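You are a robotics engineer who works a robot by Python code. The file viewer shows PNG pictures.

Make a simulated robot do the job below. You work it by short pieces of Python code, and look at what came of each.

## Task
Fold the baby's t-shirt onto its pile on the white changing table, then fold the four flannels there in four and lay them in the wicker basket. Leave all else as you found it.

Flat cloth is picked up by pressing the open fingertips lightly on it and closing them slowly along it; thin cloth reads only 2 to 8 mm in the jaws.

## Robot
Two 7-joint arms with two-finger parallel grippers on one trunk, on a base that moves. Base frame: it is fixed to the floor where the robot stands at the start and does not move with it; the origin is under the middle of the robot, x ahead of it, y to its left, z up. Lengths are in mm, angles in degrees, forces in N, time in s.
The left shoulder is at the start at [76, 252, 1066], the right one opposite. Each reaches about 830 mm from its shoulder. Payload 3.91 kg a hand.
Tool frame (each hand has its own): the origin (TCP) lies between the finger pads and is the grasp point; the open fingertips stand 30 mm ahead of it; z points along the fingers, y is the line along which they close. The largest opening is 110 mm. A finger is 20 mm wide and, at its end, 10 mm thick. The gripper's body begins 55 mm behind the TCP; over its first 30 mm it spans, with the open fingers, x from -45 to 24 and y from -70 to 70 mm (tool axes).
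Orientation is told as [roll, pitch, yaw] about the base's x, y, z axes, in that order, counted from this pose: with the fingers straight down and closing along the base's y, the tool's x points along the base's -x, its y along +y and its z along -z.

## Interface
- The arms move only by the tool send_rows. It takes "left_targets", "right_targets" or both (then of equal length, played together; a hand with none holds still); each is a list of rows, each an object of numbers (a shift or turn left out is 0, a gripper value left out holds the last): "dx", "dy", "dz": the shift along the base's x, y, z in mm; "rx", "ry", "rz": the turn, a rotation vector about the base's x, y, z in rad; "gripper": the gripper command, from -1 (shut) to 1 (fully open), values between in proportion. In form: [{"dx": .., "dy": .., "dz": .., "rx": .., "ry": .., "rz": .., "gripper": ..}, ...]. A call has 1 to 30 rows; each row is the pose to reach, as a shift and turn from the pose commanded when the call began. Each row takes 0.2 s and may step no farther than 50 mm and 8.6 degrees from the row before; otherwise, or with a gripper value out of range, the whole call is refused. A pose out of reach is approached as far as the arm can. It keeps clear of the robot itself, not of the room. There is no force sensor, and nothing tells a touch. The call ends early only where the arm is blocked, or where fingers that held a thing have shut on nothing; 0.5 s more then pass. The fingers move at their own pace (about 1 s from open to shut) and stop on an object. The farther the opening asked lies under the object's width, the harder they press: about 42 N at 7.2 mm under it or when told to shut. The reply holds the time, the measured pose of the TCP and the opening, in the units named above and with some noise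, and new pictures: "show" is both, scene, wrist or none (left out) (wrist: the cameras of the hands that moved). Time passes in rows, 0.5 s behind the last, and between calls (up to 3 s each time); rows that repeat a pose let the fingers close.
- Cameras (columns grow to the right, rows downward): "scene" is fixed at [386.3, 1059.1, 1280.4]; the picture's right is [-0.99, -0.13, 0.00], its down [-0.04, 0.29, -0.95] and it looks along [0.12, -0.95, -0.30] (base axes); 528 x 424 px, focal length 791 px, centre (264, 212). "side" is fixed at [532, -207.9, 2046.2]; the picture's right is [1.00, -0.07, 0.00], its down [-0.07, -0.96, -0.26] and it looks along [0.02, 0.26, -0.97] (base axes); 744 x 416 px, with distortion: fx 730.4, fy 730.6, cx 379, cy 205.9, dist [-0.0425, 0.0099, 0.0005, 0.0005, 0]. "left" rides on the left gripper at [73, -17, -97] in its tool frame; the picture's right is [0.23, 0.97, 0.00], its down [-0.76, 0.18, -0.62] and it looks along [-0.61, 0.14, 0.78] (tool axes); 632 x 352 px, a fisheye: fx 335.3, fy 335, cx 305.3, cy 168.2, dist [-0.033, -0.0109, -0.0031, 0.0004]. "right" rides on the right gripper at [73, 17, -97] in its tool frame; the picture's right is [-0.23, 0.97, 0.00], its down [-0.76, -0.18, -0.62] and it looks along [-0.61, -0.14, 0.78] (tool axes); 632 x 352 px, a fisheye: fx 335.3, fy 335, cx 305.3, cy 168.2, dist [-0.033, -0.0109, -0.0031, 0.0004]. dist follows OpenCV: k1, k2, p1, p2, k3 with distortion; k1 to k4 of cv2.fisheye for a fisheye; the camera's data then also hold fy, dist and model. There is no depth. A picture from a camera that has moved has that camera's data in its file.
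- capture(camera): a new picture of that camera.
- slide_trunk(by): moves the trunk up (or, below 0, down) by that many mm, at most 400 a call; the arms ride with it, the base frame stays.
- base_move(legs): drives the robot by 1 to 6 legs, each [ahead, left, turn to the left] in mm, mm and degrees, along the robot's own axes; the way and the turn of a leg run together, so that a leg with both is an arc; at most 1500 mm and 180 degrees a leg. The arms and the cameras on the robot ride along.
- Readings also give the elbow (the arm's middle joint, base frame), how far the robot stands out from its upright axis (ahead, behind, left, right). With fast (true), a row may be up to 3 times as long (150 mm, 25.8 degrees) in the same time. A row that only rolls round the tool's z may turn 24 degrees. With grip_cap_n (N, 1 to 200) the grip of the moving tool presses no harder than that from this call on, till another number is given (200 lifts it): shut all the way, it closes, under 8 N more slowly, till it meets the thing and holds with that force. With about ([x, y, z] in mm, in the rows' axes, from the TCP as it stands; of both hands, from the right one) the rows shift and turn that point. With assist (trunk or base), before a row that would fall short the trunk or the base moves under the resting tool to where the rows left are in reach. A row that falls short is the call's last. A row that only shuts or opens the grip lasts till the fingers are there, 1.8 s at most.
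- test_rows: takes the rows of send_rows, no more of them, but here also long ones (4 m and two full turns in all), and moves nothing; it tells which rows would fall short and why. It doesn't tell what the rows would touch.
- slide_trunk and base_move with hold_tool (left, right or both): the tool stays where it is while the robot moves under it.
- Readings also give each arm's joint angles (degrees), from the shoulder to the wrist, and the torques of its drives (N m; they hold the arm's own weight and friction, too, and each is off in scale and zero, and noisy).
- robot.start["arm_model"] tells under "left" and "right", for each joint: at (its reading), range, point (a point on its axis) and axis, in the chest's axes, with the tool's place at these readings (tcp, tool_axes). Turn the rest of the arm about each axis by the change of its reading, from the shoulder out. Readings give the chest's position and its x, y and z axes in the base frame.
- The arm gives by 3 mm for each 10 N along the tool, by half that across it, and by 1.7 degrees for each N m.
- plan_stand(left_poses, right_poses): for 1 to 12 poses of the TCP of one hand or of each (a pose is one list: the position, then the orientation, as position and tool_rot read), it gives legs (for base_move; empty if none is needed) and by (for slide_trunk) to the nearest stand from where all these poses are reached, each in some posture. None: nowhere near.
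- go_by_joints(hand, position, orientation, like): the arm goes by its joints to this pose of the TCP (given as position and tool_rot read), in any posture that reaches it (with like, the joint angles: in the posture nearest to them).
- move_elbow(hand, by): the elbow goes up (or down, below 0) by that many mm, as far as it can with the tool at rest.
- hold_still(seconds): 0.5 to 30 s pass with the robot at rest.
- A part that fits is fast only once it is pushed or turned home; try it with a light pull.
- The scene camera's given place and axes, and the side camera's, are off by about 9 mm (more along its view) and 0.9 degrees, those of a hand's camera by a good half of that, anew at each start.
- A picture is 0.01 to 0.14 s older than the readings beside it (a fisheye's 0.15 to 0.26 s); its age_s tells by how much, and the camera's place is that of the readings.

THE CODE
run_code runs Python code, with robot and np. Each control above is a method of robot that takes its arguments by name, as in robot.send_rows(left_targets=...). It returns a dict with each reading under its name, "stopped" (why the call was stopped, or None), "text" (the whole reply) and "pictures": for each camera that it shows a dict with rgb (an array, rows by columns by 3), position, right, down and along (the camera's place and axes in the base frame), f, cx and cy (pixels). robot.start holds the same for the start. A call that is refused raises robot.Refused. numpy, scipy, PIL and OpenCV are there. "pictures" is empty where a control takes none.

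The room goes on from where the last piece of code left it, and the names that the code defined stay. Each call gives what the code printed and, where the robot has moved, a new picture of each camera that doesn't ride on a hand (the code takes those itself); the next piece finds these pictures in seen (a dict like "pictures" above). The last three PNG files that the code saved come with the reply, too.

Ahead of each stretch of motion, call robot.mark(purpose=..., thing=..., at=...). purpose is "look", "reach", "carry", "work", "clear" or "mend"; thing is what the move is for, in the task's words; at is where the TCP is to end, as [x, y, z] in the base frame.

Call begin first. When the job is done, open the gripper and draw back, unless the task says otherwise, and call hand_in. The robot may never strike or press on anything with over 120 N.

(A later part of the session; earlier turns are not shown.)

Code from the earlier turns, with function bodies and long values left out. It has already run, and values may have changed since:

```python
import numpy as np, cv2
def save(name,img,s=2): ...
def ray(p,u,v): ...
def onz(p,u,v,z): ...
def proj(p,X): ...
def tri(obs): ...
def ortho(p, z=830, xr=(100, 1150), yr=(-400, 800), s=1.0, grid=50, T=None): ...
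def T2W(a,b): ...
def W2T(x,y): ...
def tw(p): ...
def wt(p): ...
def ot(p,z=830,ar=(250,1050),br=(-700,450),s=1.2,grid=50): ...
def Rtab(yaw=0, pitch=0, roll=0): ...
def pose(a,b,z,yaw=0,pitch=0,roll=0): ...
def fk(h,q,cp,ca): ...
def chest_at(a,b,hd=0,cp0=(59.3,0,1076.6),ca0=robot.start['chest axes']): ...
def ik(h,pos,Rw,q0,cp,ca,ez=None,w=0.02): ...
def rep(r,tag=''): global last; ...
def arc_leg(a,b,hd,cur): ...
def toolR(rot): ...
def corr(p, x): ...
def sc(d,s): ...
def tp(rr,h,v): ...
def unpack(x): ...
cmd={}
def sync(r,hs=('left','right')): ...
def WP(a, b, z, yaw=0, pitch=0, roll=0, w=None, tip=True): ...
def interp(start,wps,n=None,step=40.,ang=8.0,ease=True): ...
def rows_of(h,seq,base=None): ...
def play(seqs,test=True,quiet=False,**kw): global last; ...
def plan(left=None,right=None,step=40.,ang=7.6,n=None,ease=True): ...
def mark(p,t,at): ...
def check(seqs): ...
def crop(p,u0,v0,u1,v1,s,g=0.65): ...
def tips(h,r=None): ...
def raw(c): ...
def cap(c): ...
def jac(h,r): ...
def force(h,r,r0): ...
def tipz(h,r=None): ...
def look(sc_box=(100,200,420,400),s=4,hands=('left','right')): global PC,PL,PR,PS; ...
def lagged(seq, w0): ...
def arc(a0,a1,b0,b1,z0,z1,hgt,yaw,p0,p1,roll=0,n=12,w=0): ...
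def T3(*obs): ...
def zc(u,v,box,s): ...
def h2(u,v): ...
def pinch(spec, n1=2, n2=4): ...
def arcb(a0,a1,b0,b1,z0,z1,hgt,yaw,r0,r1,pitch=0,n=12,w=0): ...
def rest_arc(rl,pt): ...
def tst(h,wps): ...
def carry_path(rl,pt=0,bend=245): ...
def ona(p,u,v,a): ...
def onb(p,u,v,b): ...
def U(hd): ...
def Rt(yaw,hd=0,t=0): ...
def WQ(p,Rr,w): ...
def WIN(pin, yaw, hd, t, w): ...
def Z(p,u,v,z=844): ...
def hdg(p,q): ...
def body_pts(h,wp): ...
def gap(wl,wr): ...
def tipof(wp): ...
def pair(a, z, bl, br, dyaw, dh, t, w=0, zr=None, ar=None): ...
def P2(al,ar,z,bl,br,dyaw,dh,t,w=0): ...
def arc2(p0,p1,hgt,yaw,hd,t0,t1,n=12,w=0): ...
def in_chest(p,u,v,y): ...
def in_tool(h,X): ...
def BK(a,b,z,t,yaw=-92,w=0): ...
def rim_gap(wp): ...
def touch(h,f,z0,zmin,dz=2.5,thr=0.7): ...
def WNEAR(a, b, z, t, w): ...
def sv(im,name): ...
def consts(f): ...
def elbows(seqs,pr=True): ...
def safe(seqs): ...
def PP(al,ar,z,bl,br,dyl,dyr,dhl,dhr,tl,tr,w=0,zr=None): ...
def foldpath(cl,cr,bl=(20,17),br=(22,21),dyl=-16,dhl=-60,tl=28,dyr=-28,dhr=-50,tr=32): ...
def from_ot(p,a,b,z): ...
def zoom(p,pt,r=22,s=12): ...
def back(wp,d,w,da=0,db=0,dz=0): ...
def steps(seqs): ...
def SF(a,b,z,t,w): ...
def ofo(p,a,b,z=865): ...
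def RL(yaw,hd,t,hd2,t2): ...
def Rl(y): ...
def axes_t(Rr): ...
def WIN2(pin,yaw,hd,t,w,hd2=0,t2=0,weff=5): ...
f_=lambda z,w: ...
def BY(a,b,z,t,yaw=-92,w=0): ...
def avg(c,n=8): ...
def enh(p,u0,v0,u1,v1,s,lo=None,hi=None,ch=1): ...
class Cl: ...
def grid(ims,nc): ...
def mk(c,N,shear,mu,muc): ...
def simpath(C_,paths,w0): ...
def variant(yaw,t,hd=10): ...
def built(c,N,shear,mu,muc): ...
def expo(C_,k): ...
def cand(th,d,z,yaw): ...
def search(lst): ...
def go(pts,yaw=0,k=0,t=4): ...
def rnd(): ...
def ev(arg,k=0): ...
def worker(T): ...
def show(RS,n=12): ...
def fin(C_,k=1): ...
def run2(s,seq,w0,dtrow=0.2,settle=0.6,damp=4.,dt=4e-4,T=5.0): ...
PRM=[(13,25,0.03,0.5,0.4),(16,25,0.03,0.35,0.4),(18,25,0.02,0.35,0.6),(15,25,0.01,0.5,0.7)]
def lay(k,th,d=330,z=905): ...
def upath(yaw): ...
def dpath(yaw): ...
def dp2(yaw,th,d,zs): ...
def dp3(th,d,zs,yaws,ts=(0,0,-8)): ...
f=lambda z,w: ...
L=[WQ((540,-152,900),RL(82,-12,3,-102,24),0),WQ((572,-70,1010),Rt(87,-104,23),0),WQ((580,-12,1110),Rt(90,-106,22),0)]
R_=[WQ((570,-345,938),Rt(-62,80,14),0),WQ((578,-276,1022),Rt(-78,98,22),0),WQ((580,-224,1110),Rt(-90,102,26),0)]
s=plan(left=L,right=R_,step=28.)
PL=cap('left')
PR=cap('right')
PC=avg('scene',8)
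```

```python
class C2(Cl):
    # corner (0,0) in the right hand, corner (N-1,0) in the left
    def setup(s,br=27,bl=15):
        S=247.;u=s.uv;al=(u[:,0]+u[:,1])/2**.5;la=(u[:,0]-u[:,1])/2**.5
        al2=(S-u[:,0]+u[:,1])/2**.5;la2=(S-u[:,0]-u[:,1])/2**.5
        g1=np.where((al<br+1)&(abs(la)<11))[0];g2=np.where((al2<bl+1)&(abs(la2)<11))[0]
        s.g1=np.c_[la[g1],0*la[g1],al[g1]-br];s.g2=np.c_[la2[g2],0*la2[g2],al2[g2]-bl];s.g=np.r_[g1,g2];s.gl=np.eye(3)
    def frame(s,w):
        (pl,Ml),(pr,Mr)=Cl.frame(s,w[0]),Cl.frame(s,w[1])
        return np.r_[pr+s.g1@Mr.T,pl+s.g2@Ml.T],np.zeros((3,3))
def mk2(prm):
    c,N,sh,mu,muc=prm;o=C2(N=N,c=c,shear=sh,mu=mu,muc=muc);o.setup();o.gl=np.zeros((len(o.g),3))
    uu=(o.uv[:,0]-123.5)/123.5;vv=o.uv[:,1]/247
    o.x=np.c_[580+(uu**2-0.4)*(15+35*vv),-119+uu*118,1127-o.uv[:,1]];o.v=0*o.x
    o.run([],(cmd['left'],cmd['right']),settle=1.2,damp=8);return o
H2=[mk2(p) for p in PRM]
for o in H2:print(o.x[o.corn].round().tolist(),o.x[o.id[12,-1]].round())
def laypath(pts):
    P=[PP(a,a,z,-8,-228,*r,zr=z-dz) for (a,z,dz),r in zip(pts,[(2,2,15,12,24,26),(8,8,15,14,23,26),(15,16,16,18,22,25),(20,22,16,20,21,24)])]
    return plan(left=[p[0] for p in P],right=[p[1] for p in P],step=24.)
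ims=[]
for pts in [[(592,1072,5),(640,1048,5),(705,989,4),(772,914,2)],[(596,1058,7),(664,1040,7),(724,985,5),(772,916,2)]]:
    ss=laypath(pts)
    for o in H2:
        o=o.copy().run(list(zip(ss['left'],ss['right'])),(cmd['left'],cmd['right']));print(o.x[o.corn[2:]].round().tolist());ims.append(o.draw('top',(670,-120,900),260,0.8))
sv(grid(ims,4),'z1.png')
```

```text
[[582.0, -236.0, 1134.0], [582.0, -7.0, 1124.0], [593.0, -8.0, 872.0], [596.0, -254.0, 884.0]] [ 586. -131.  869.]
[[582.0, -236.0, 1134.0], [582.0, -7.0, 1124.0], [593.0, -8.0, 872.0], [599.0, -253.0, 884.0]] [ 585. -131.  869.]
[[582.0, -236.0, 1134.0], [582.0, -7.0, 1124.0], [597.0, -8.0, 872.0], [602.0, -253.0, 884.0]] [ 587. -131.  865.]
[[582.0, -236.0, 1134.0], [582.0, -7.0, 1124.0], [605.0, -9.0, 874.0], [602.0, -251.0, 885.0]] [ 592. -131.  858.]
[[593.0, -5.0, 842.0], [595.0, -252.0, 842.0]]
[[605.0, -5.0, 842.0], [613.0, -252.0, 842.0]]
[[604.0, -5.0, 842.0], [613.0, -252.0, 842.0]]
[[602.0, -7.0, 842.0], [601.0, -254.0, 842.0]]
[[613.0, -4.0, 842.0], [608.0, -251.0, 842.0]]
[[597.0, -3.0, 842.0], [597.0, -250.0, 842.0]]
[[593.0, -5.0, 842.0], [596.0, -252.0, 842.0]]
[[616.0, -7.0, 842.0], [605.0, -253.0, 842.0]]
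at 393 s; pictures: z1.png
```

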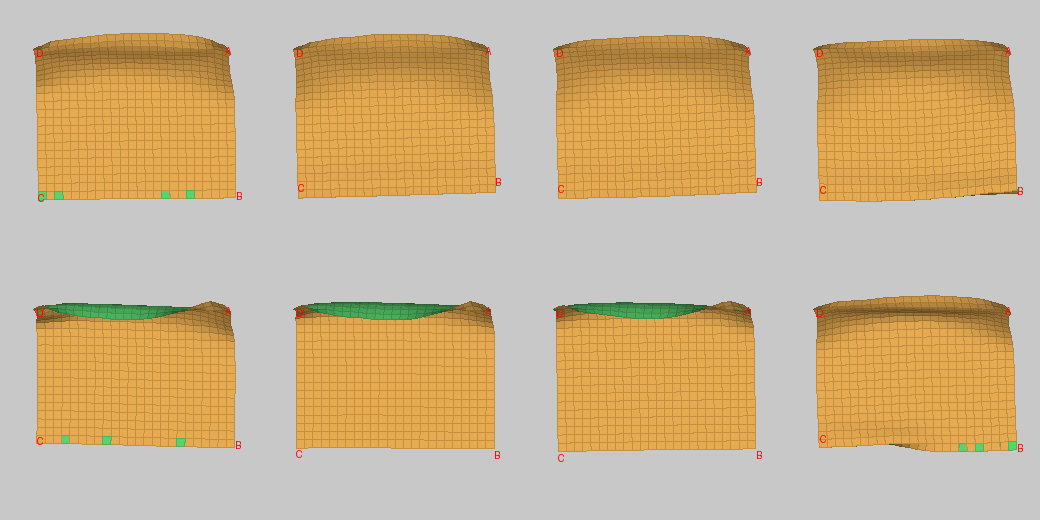

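```python
for (u,v) in [(442,817),(390,735),(320,660),(270,632),(210,600)]:
    print([onb(PC,*zc(u,v,(60,50),2.6),b).round().tolist() for b in {442:(-2,-10),390:(-50,-70),320:(-130,-150),270:(-180,-200),210:(-235,-250)}[u]])
ims=[]
for pts in [[(590,1084,8),(660,1050,8),(722,990,5),(772,916,2)],[(566,1080,8),(645,1050,8),(712,992,5),(772,916,2)],[(600,1086,8),(690,1046,8),(745,990,5),(785,918,2)]]:
    ss=laypath(pts);row=[]
    for o in H2:
        o=o.copy().run(list(zip(ss['left'],ss['right'])),(cmd['left'],cmd['right']));e=o.x[o.id[:,-1],0]-o.x[o.id[:,-3],0]
        row.append((int(e.max()),o.x[o.corn[2:],0].round().tolist()));ims.append(o.draw('top',(670,-120,900),260,0.8))
    print(pts,row)
sv(grid(ims,4),'z1.png')
```

```text
[[594.0, -2.0, 884.0], [591.0, -10.0, 879.0]]
[[598.0, -50.0, 899.0], [591.0, -70.0, 888.0]]
[[601.0, -130.0, 900.0], [595.0, -150.0, 891.0]]
[[609.0, -180.0, 895.0], [603.0, -200.0, 886.0]]
[[622.0, -235.0, 892.0], [618.0, -250.0, 886.0]]
[(590, 1084, 8), (660, 1050, 8), (722, 990, 5), (772, 916, 2)] [(-20, [599.0, 595.0]), (-20, [598.0, 599.0]), (-20, [597.0, 597.0]), (-20, [593.0, 591.0])]
[(566, 1080, 8), (645, 1050, 8), (712, 992, 5), (772, 916, 2)] [(0, [602.0, 584.0]), (-20, [588.0, 587.0]), (-20, [588.0, 587.0]), (17, [610.0, 597.0])]
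[(600, 1086, 8), (690, 1046, 8), (745, 990, 5), (785, 918, 2)] [(-20, [608.0, 610.0]), (-20, [615.0, 623.0]), (-20, [621.0, 621.0]), (-20, [611.0, 613.0])]
at 393 s; pictures: z1.png
```

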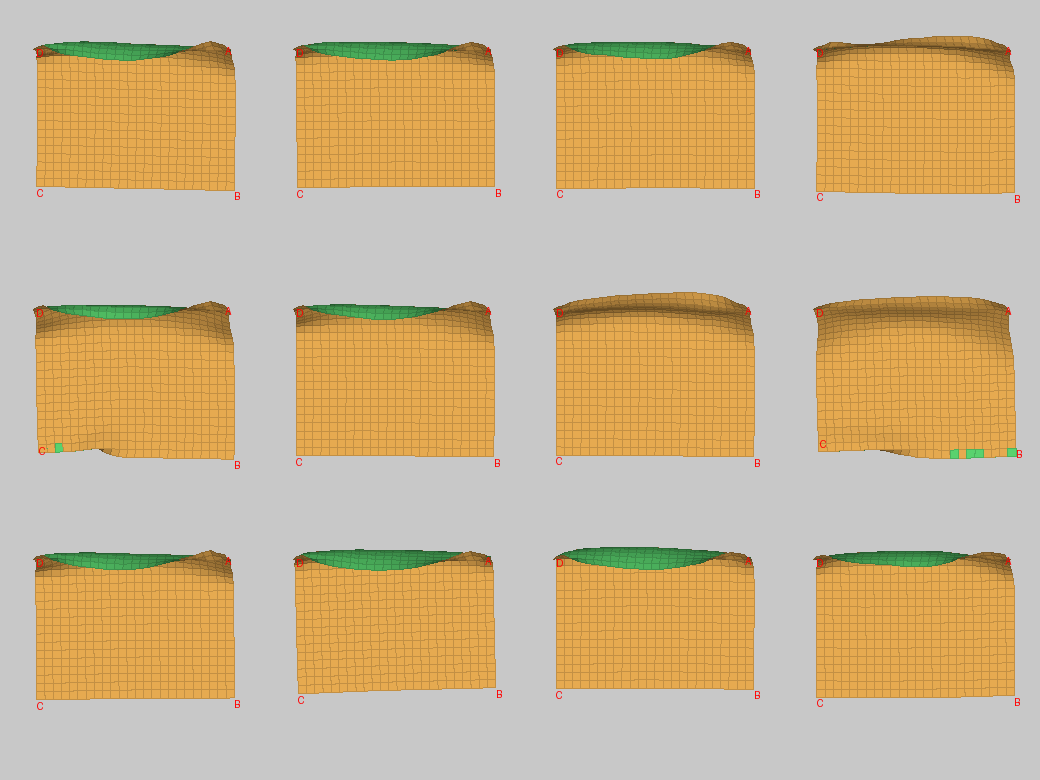

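```python
pts=[(594,1075,5),(674,1039,5),(731,982,4),(775,914,2)]
s=laypath(pts);steps(s);safe(s);check(s)
mark('work','green flannel',s['left'][-1])
play(s)
PL=avg('left',2);PR=avg('right',2);PC=avg('scene',4);PS=avg('side',4)
sv(crop(PC,0,180,300,424,4,0.8),'z1.png');sv(ot(PS,845,(520,860),(-320,60),2.6),'z2.png');sv(crop(PR,0,0,632,352,2,0.8),'right.png')
```

```text
left 13 max step 26.2 ang 2.2
right 13 max step 26.8 ang 2.7
left 13 err 0.0 q [126, -2, -86, 45, -72, 85, -26] elbow b 260.0 356.0 z 1090.0 end [ 557.  260. 1090.]
right 13 err 0.0 q [132, 45, -100, 68, -58, 88, -43] elbow b -507.0 -418.0 z 1108.0 end [ 516. -418. 1108.]
every row is in reach
 t=395.9 stop=None
  left: T[776.8, 0.8, 942.6] w=2.7 q=[126, -2, -86, 45, -72, 86, -26] el=[557, 259, 1089] tq=[28.23, 3.17, 5.57, -1.04, -0.76, 0.46]
  right: T[778.8, -237.1, 939.4] w=2.7 q=[131, 45, -98, 68, -60, 89, -42] el=[517, -419, 1102] tq=[18.51, 1.82, 5.69, -1.62, -0.64, 0.32]
at 396 s; pictures: scene, side, z1.png, z2.png, right.png
```

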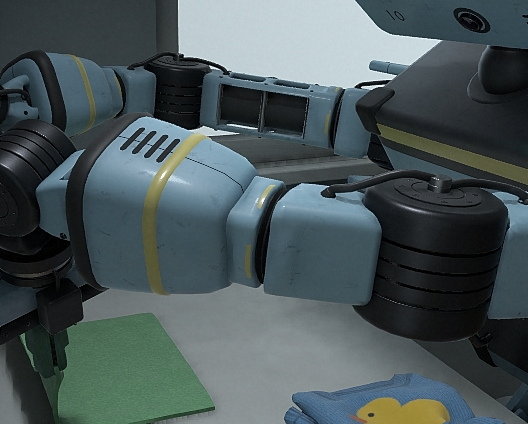

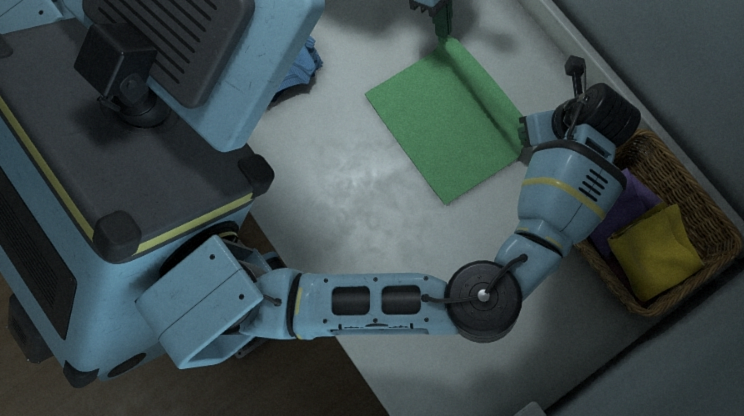

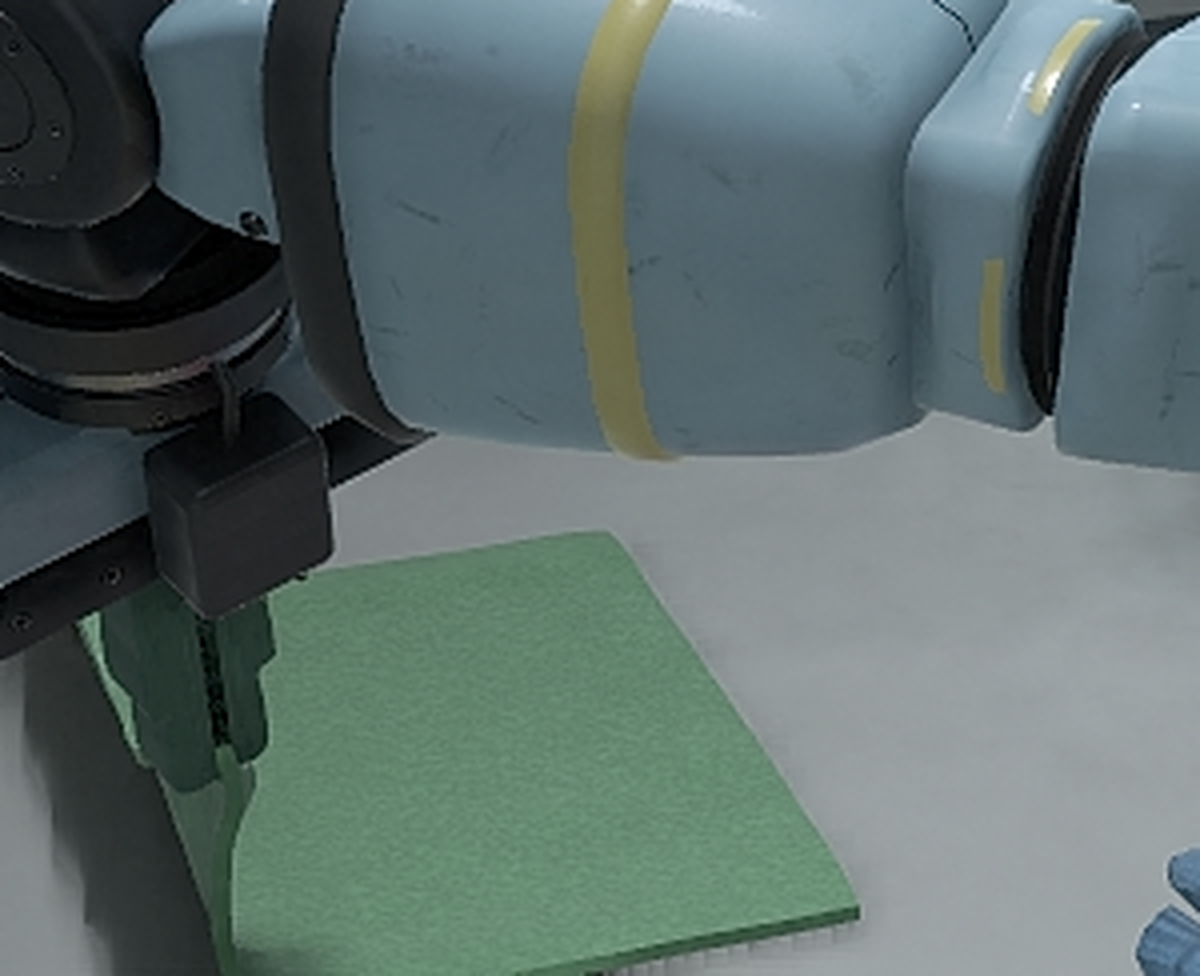

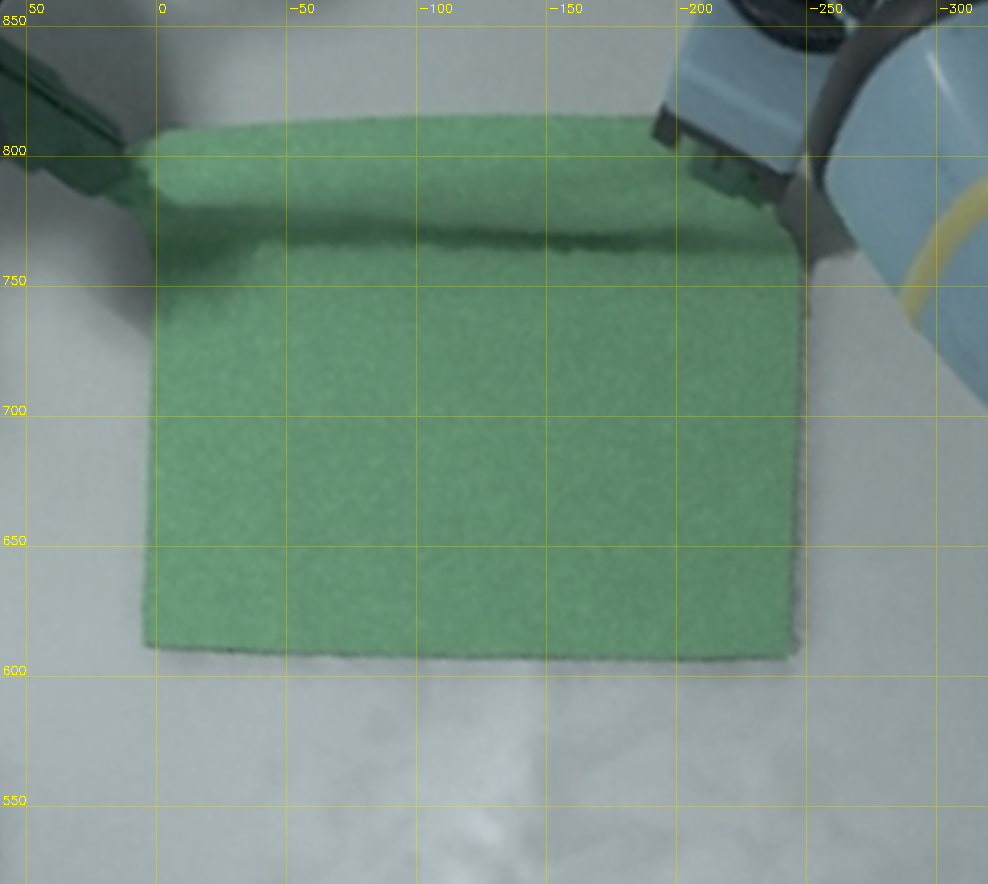

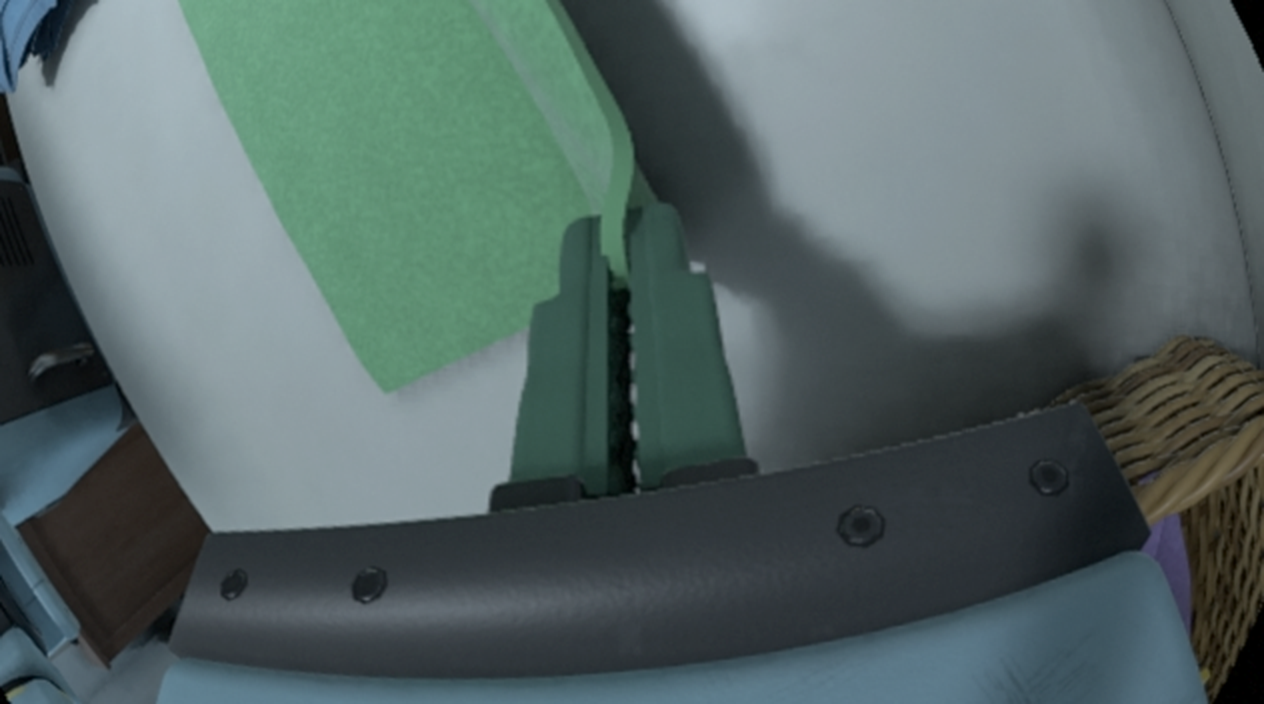

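```python
sv(crop(PL,0,0,632,352,2,0.8),'left.png')
cr=Z(PR,387,393,844.6);print('cr',cr.round(1))
print('scene',wt(onz(PC,*zc(859,907,(0,180),4),844.6)).round(1),wt(onz(PC,*zc(608,531,(0,180),4),844.6)).round(1))
# green mask extreme in the left picture
im=PL['rgb'].astype(int);m=(im[...,1]-im[...,0]>22)&(im[...,1]-im[...,2]>18)&(im[...,1]>85)
vs,us=np.nonzero(m);k=np.argmax(us*0.6+vs);print(us[k]*2,vs[k]*2,wt(onz(PL,us[k],vs[k],844.6)).round(1))
```

```text
cr [ 608.5 -236.1  844.6]
scene [615.3   8.3 844.6] [ 608.  -237.6  844.6]
854 386 [ 6.202e+02 -1.000e-01  8.446e+02]
at 396 s; pictures: left.png
```

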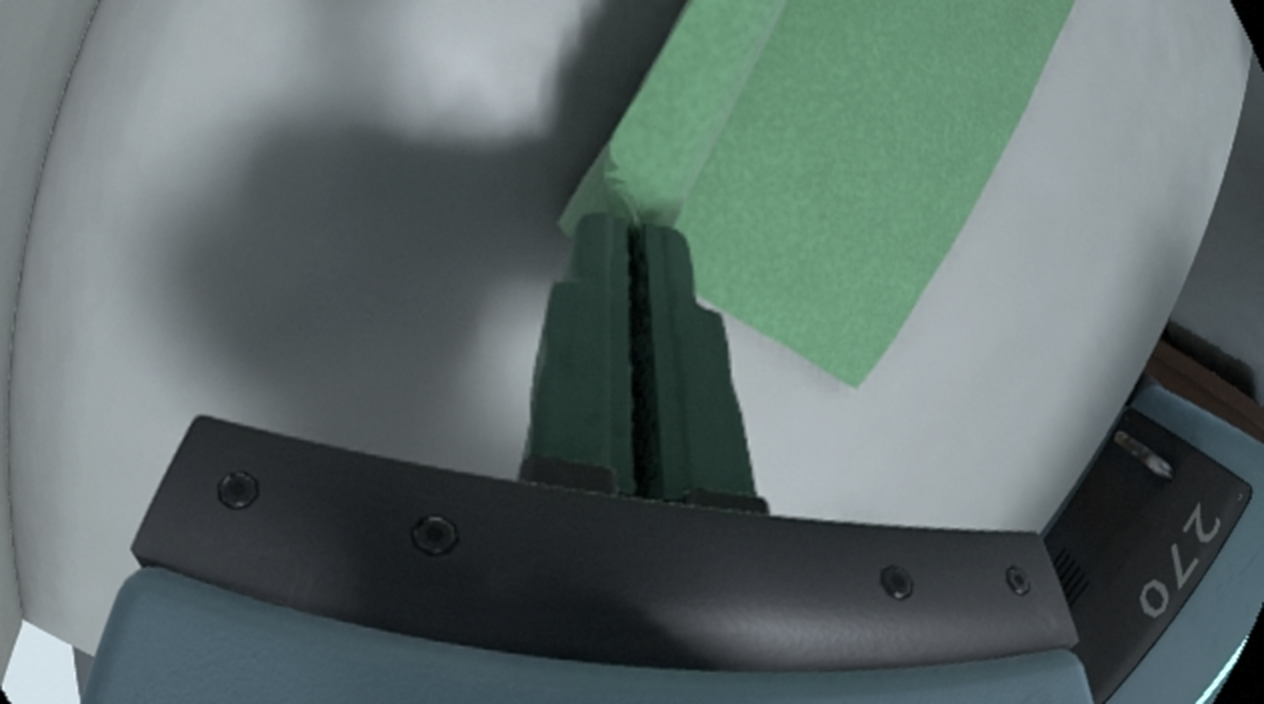

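```python
cl=np.array([614.,8.]);cr=np.array([607.,-239.])
P=foldpath(cl,cr,bl=(15,12),br=(29,19),dyl=-22,dhl=-52,tl=28,dyr=-22,dhr=-48,tr=28)
s=plan(left=[p[0] for p in P],right=[p[1] for p in P],step=22.);steps(s);safe(s);check(s)
print(min(gap(a,b) for a,b in zip(s['left'],s['right'])),tipof(s['left'][-1]).round(),tipof(s['right'][-1]).round())
mark('work','green flannel',s['left'][-1])
play(s)
PL=avg('left',2);PR=avg('right',2);PC=avg('scene',4);PS=avg('side',4)
sv(crop(PL,0,0,632,352,2,0.8),'left.png');sv(crop(PR,0,0,632,352,2,0.8),'right.png');sv(crop(PC,40,270,260,424,5,0.8),'z1.png')
```

```text
left 11 max step 23.0 ang 6.7
right 11 max step 22.6 ang 7.8
left 11 err 0.0 q [127, 16, -97, 116, -113, 69, -10] elbow b 268.0 369.0 z 1093.0 end [ 547.  366. 1093.]
right 11 err 0.0 q [129, 78, -99, 132, -99, 60, -52] elbow b -531.0 -433.0 z 1072.0 end [ 367. -531. 1072.]
every row is in reach
104.45481088653179 [627.  -4. 863.] [ 634. -220.  863.]
 t=398.6 stop=None
  left: T[615.8, 4.4, 890.1] w=2.7 q=[129, 16, -98, 115, -112, 68, -10] el=[547, 365, 1102] tq=[21.44, 1.69, 9.05, -0.85, -0.51, 0.23]
  right: T[624.6, -228.6, 889.7] w=2.7 q=[127, 78, -98, 132, -99, 60, -52] el=[368, -531, 1072] tq=[9.31, -0.4, 6.58, -0.25, -0.52, 0.05]
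at 399 s; pictures: scene, side, left.png, right.png, z1.png
```

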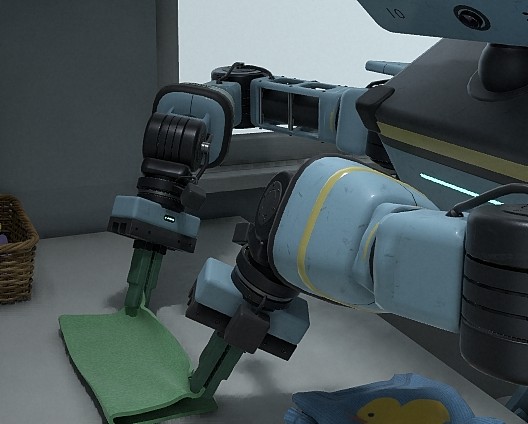

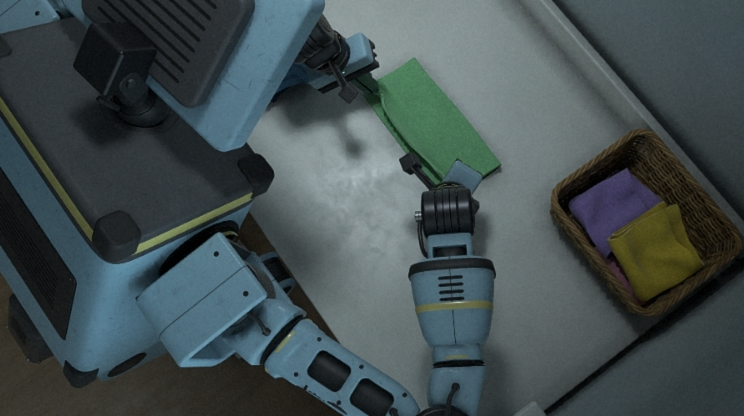

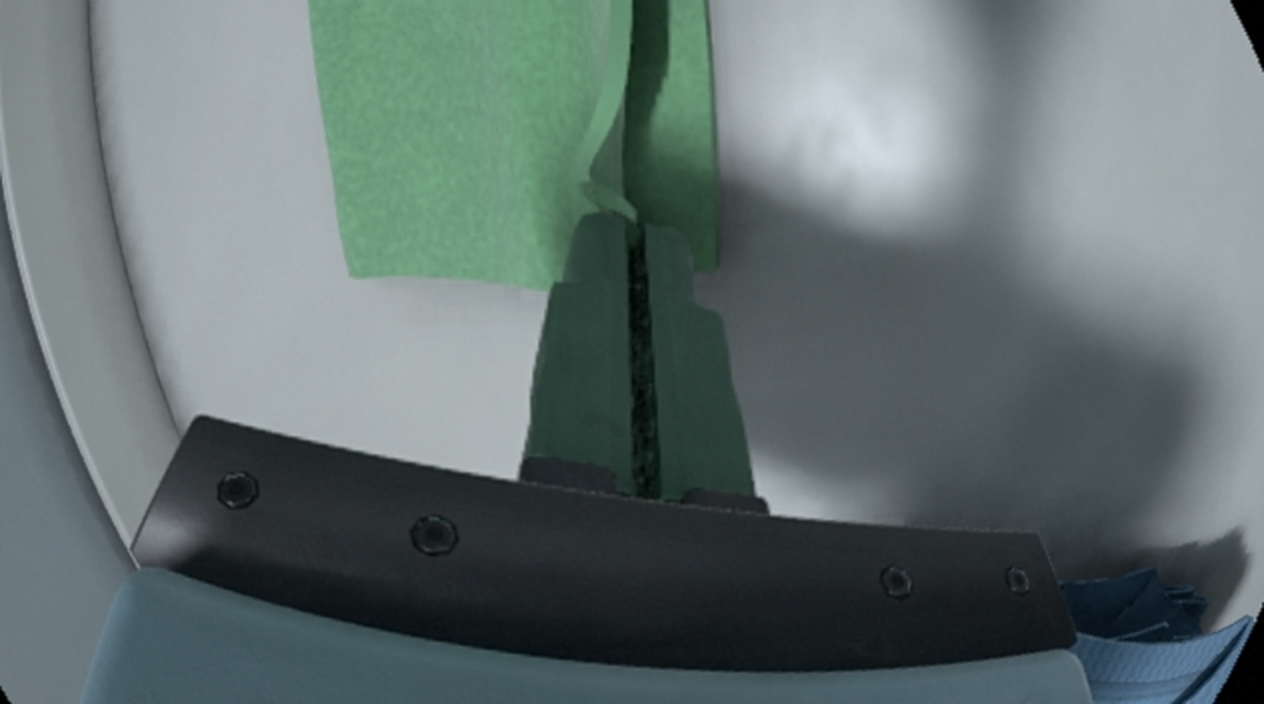

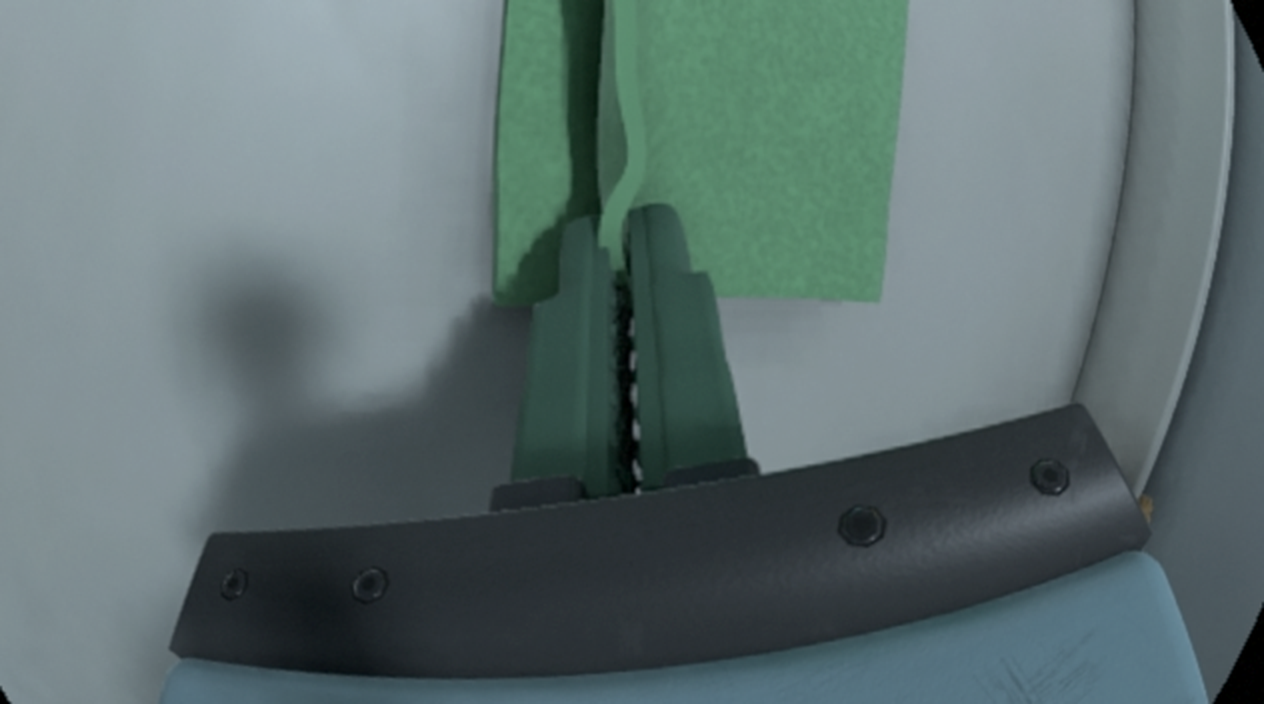

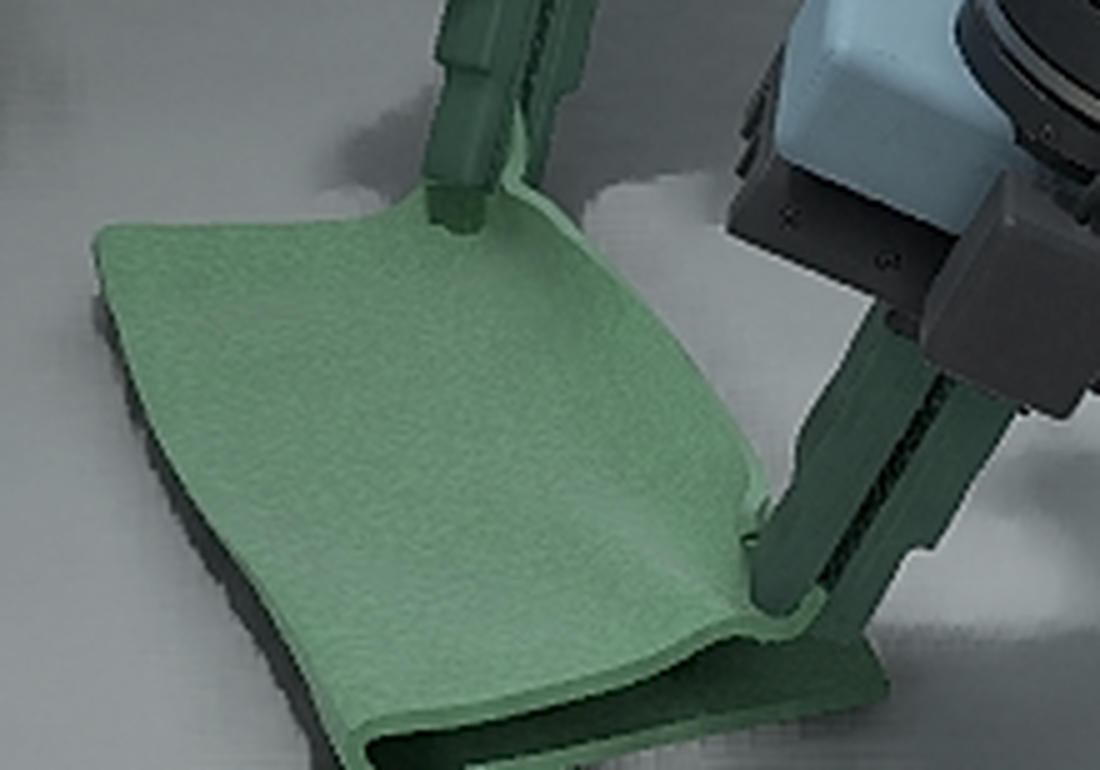

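```python
print('L nose',Z(PL,350,276,853).round(1),'corner',Z(PL,716,270,844.6).round(1))
print('R nose',Z(PR,881,301,853).round(1),'corner',Z(PR,497,303,844.6).round(1))
sv(ot(PS,850,(560,780),(-280,40),3.2),'z2.png')
```

```text
L nose [730.3   4.  853. ] corner [611.6   2.2 844.6]
R nose [ 728.7 -239.2  853. ] corner [ 609.7 -236.5  844.6]
at 399 s; pictures: z2.png
```

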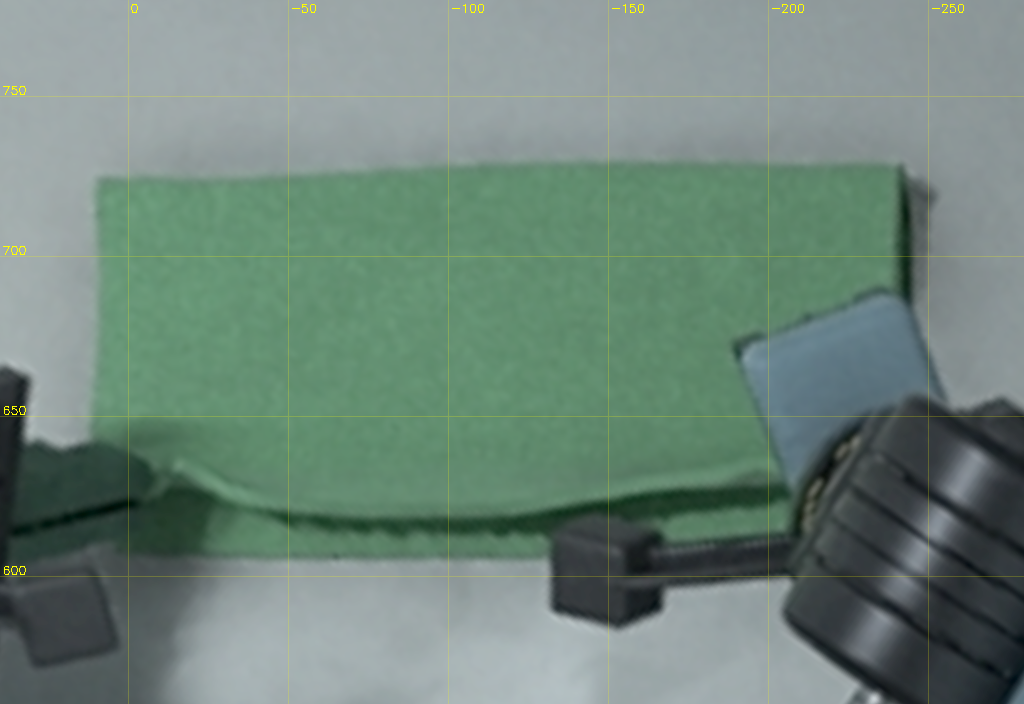

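```python
l0,r0=cmd['left'],cmd['right']
relL=[back(l0,0,14,-2,1),back(l0,1,22,-5,2),back(l0,10,24,-8,4),back(l0,26,24,-9,4,2)]
relR=[back(r0,0,14,-2,-1),back(r0,1,22,-5,-2),back(r0,10,24,-8,-4),back(r0,26,24,-9,-4,2)]
wl=[WQ((612,60,955),Rt(75,-60,22),24),WQ((618,160,1000),Rt(85,-80,16),24),WQ((625,245,1010),Rt(90,-90,14),24)]
wr=[WQ((625,-205,930),Rt(-92,30,16),30),WQ((650,-110,940),Rt(-138,-40,6),38),WQ((668,3,915),Rt(-178,-88,10),41)]
n=int(np.ceil(max(interp(relL[-1],wl,None,40,7.4),interp(relR[-1],wr,None,40,7.4))))
s={'left':relL+interp(relL[-1],wl,n,40,7.4),'right':relR+interp(relR[-1],wr,n,40,7.4)}
steps(s);safe(s);check(s);print([round(gap(a,b)) for a,b in zip(s['left'],s['right'])])
print([round(tipof(w)[2]) for w in s['right']]);print([tipof(w).round().tolist() for w in s['left']][3:12])
```

```text
left 20 max step 20.4 ang 3.0
right 20 max step 21.2 ang 7.9
left 20 err 0.0 q [138, 49, -83, 107, -66, 93, -32] elbow b 366.0 530.0 z 1102.0 end [ 440.  530. 1137.]
right 20 err 0.0 q [138, 14, -100, 90, -77, 94, 75] elbow b -539.0 -251.0 z 1072.0 end [ 572. -251. 1155.]
every row is in reach
[106, 109, 118, 128, 125, 123, 122, 123, 126, 129, 134, 133, 125, 119, 112, 105, 97, 91, 84, 79]
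[863, 864, 872, 888, 900, 913, 924, 930, 933, 935, 937, 939, 940, 940, 939, 936, 932, 927, 921, 915]
[[608.0, 8.0, 888.0], [609.0, 15.0, 901.0], [610.0, 23.0, 915.0], [610.0, 33.0, 928.0], [611.0, 44.0, 941.0], [612.0, 57.0, 953.0], [613.0, 71.0, 963.0], [614.0, 88.0, 973.0], [615.0, 106.0, 982.0]]
at 399 s; pictures: scene, side
```

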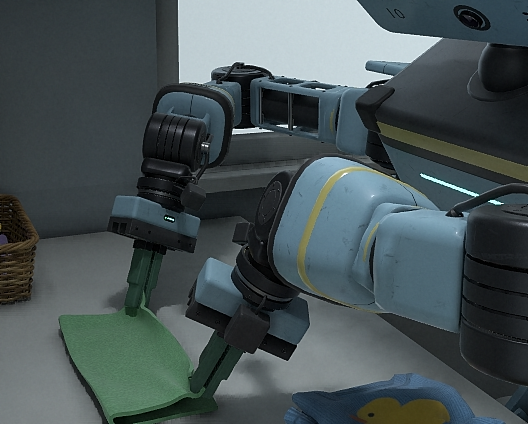

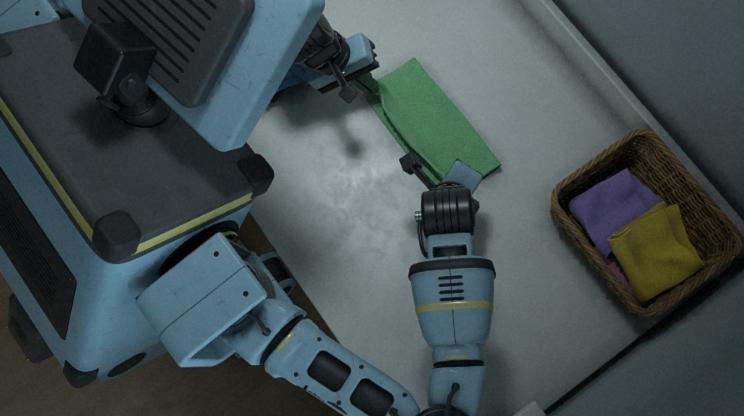

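```python
mark('clear','green flannel',relR[-1]);play({h:v[:4] for h,v in s.items()},quiet=True)
mark('reach','green flannel',wr[-1]);play({h:v[4:] for h,v in s.items()})
PR=avg('right',3);PC=avg('scene',4);PS=avg('side',4)
sv(crop(PR,0,0,632,352,2,0.8),'right.png');sv(crop(PC,40,270,260,424,5,0.8),'z1.png');sv(ot(PS,850,(560,780),(-280,40),3.2),'z2.png')
```

```text
t=403.6 stop=None
  left: T[624.8, 252.3, 1039.3] w=24.3 q=[140, 50, -85, 107, -66, 92, -32] el=[438, 530, 1142] tq=[19.37, -1.85, 9.31, -1.34, 0.01, -0.18]
  right: T[668.3, 8.1, 944.3] w=39.5 q=[140, 13, -102, 90, -75, 92, 75] el=[570, -249, 1161] tq=[17.69, 1.5, 6.19, -0.98, -0.04, 0.07]
at 404 s; pictures: scene, side, right.png, z1.png, z2.png
```

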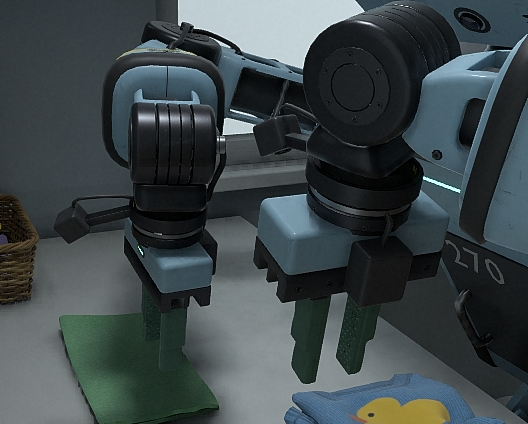

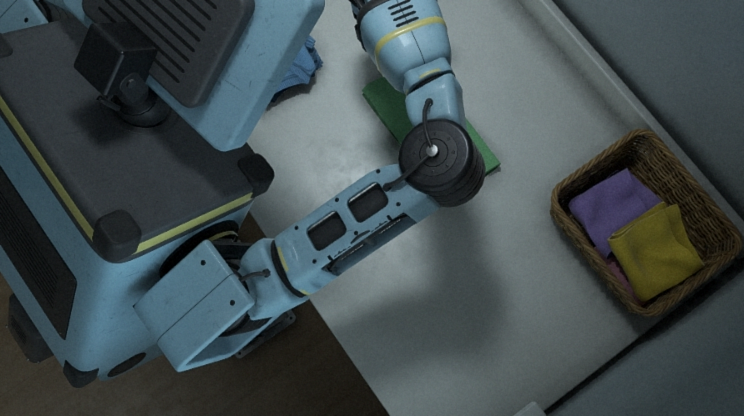

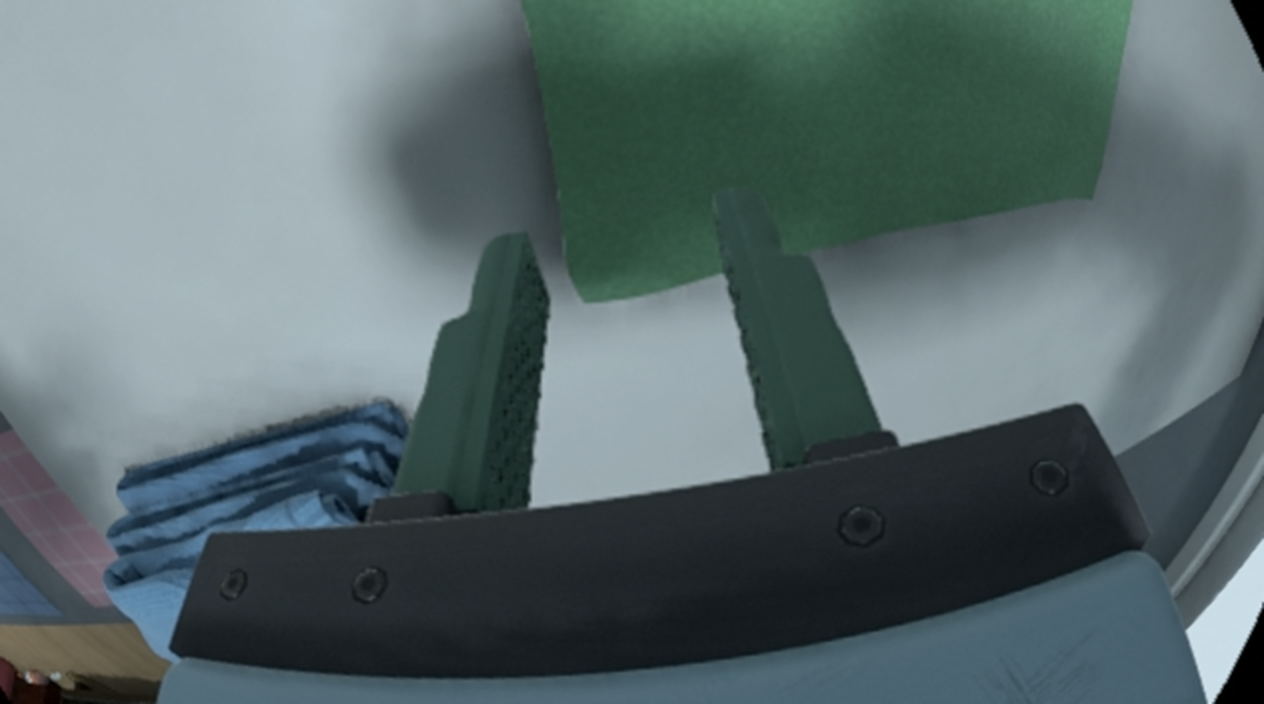

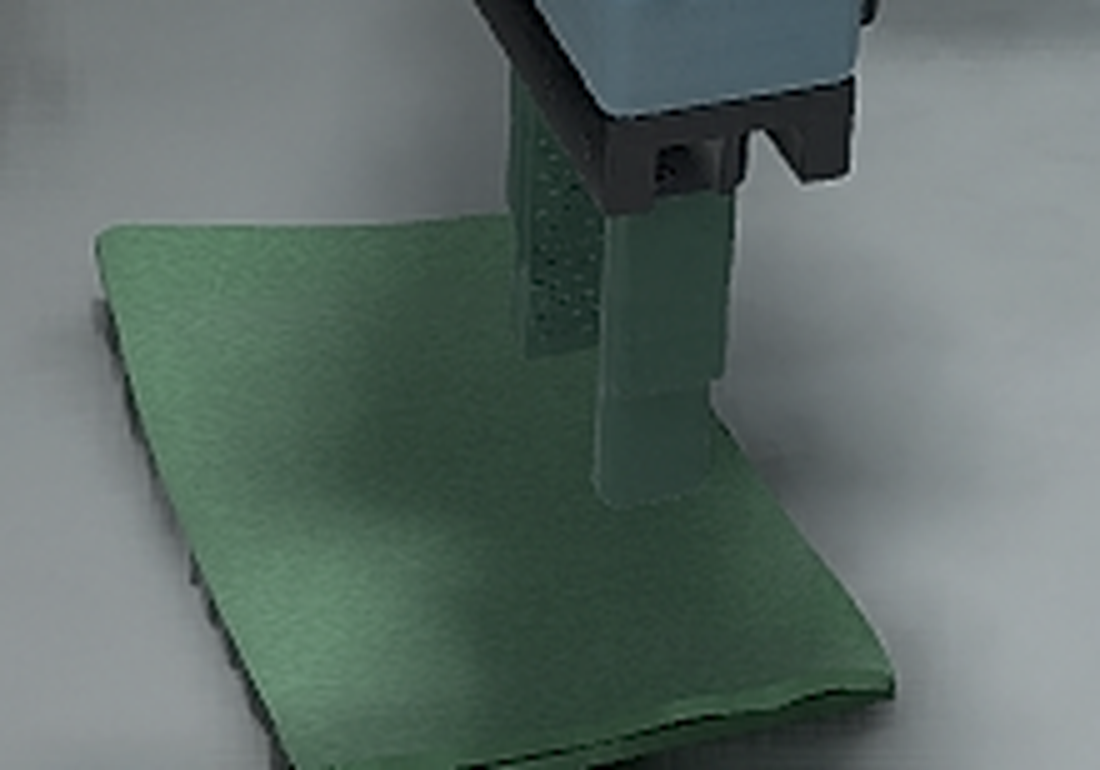

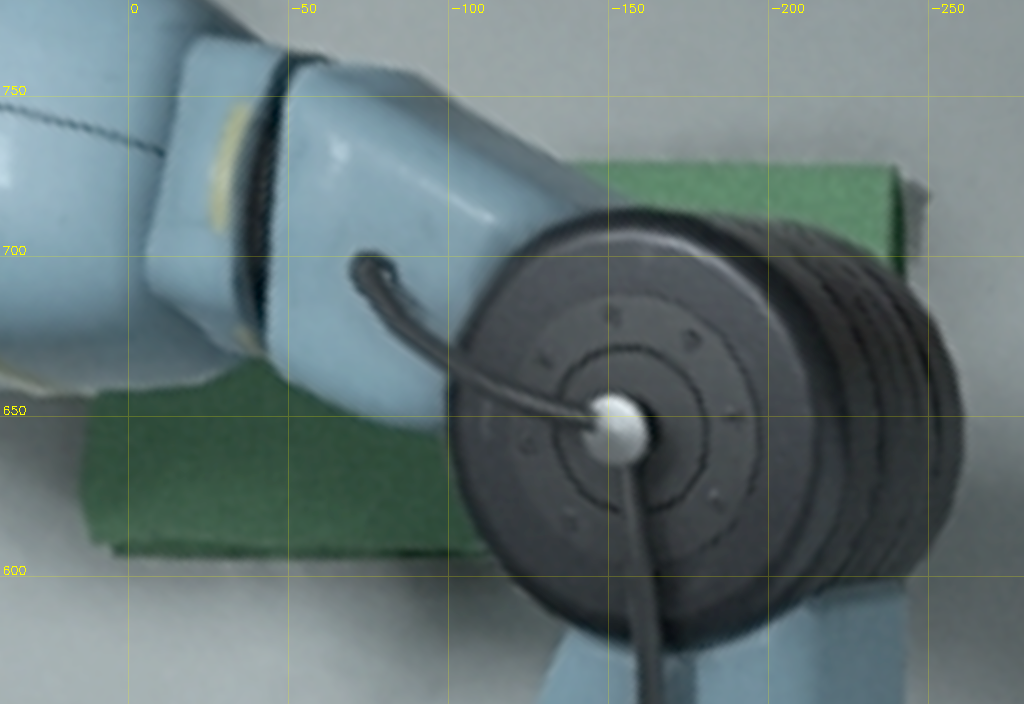

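```python
for uv in [(585,302),(566,250),(555,150),(522,2),(1093,198),(830,248)]: print(uv,Z(PR,*uv,849.7).round(1))
```

```text
(585, 302) [611.9  17.  849.7]
(566, 250) [633.9  18.4 849.7]
(555, 150) [669.   13.3 849.7]
(522, 2) [716.3  11.4 849.7]
(1093, 198) [ 597.7 -222.4  849.7]
(830, 248) [607.  -75.  849.7]
at 404 s; pictures: none, as the robot has not moved
```

```python
Y=-180;HD=-90;pin=[663,-19,847.5]
w_=WIN(pin,Y,HD,10,41)
s={'right':interp(cmd['right'],[back(w_,18,41),w_],5)};steps(s)
mark('reach','green flannel',w_)
r=play(s,quiet=True);dz=(wt(np.array(r['right_position']))-cmd['right'][0]);print('deflection',dz.round(1))
if dz[2]>0.6:
    mark('work','green flannel',WIN(pin,Y,HD,10,0))
    r=play({'right':lagged(interp(cmd['right'],[WIN(pin,Y,HD,10,0)],6,ease=False),41)})
PR=avg('right',3);PC=avg('scene',4)
sv(crop(PR,0,0,632,352,2,0.8),'right.png');sv(crop(PC,40,270,260,424,5,0.8),'z1.png')
```

```text
right 5 max step 15.8 ang 0.6
deflection [0.2 0.1 1.2]
 t=406.7 stop=None
  left: T[624.5, 252.3, 1039.1] w=24.3 q=[140, 49, -85, 107, -66, 92, -32] el=[438, 530, 1142] tq=[20.57, -1.72, 9.07, -2.07, 0.13, -0.16]
  right: T[663.2, -10.8, 876.9] w=11.4 q=[134, 16, -106, 95, -81, 87, 79] el=[576, -267, 1127] tq=[16.21, 0.78, 5.64, -1.03, -0.17, 0.27]
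at 407 s; pictures: scene, side, right.png, z1.png
```

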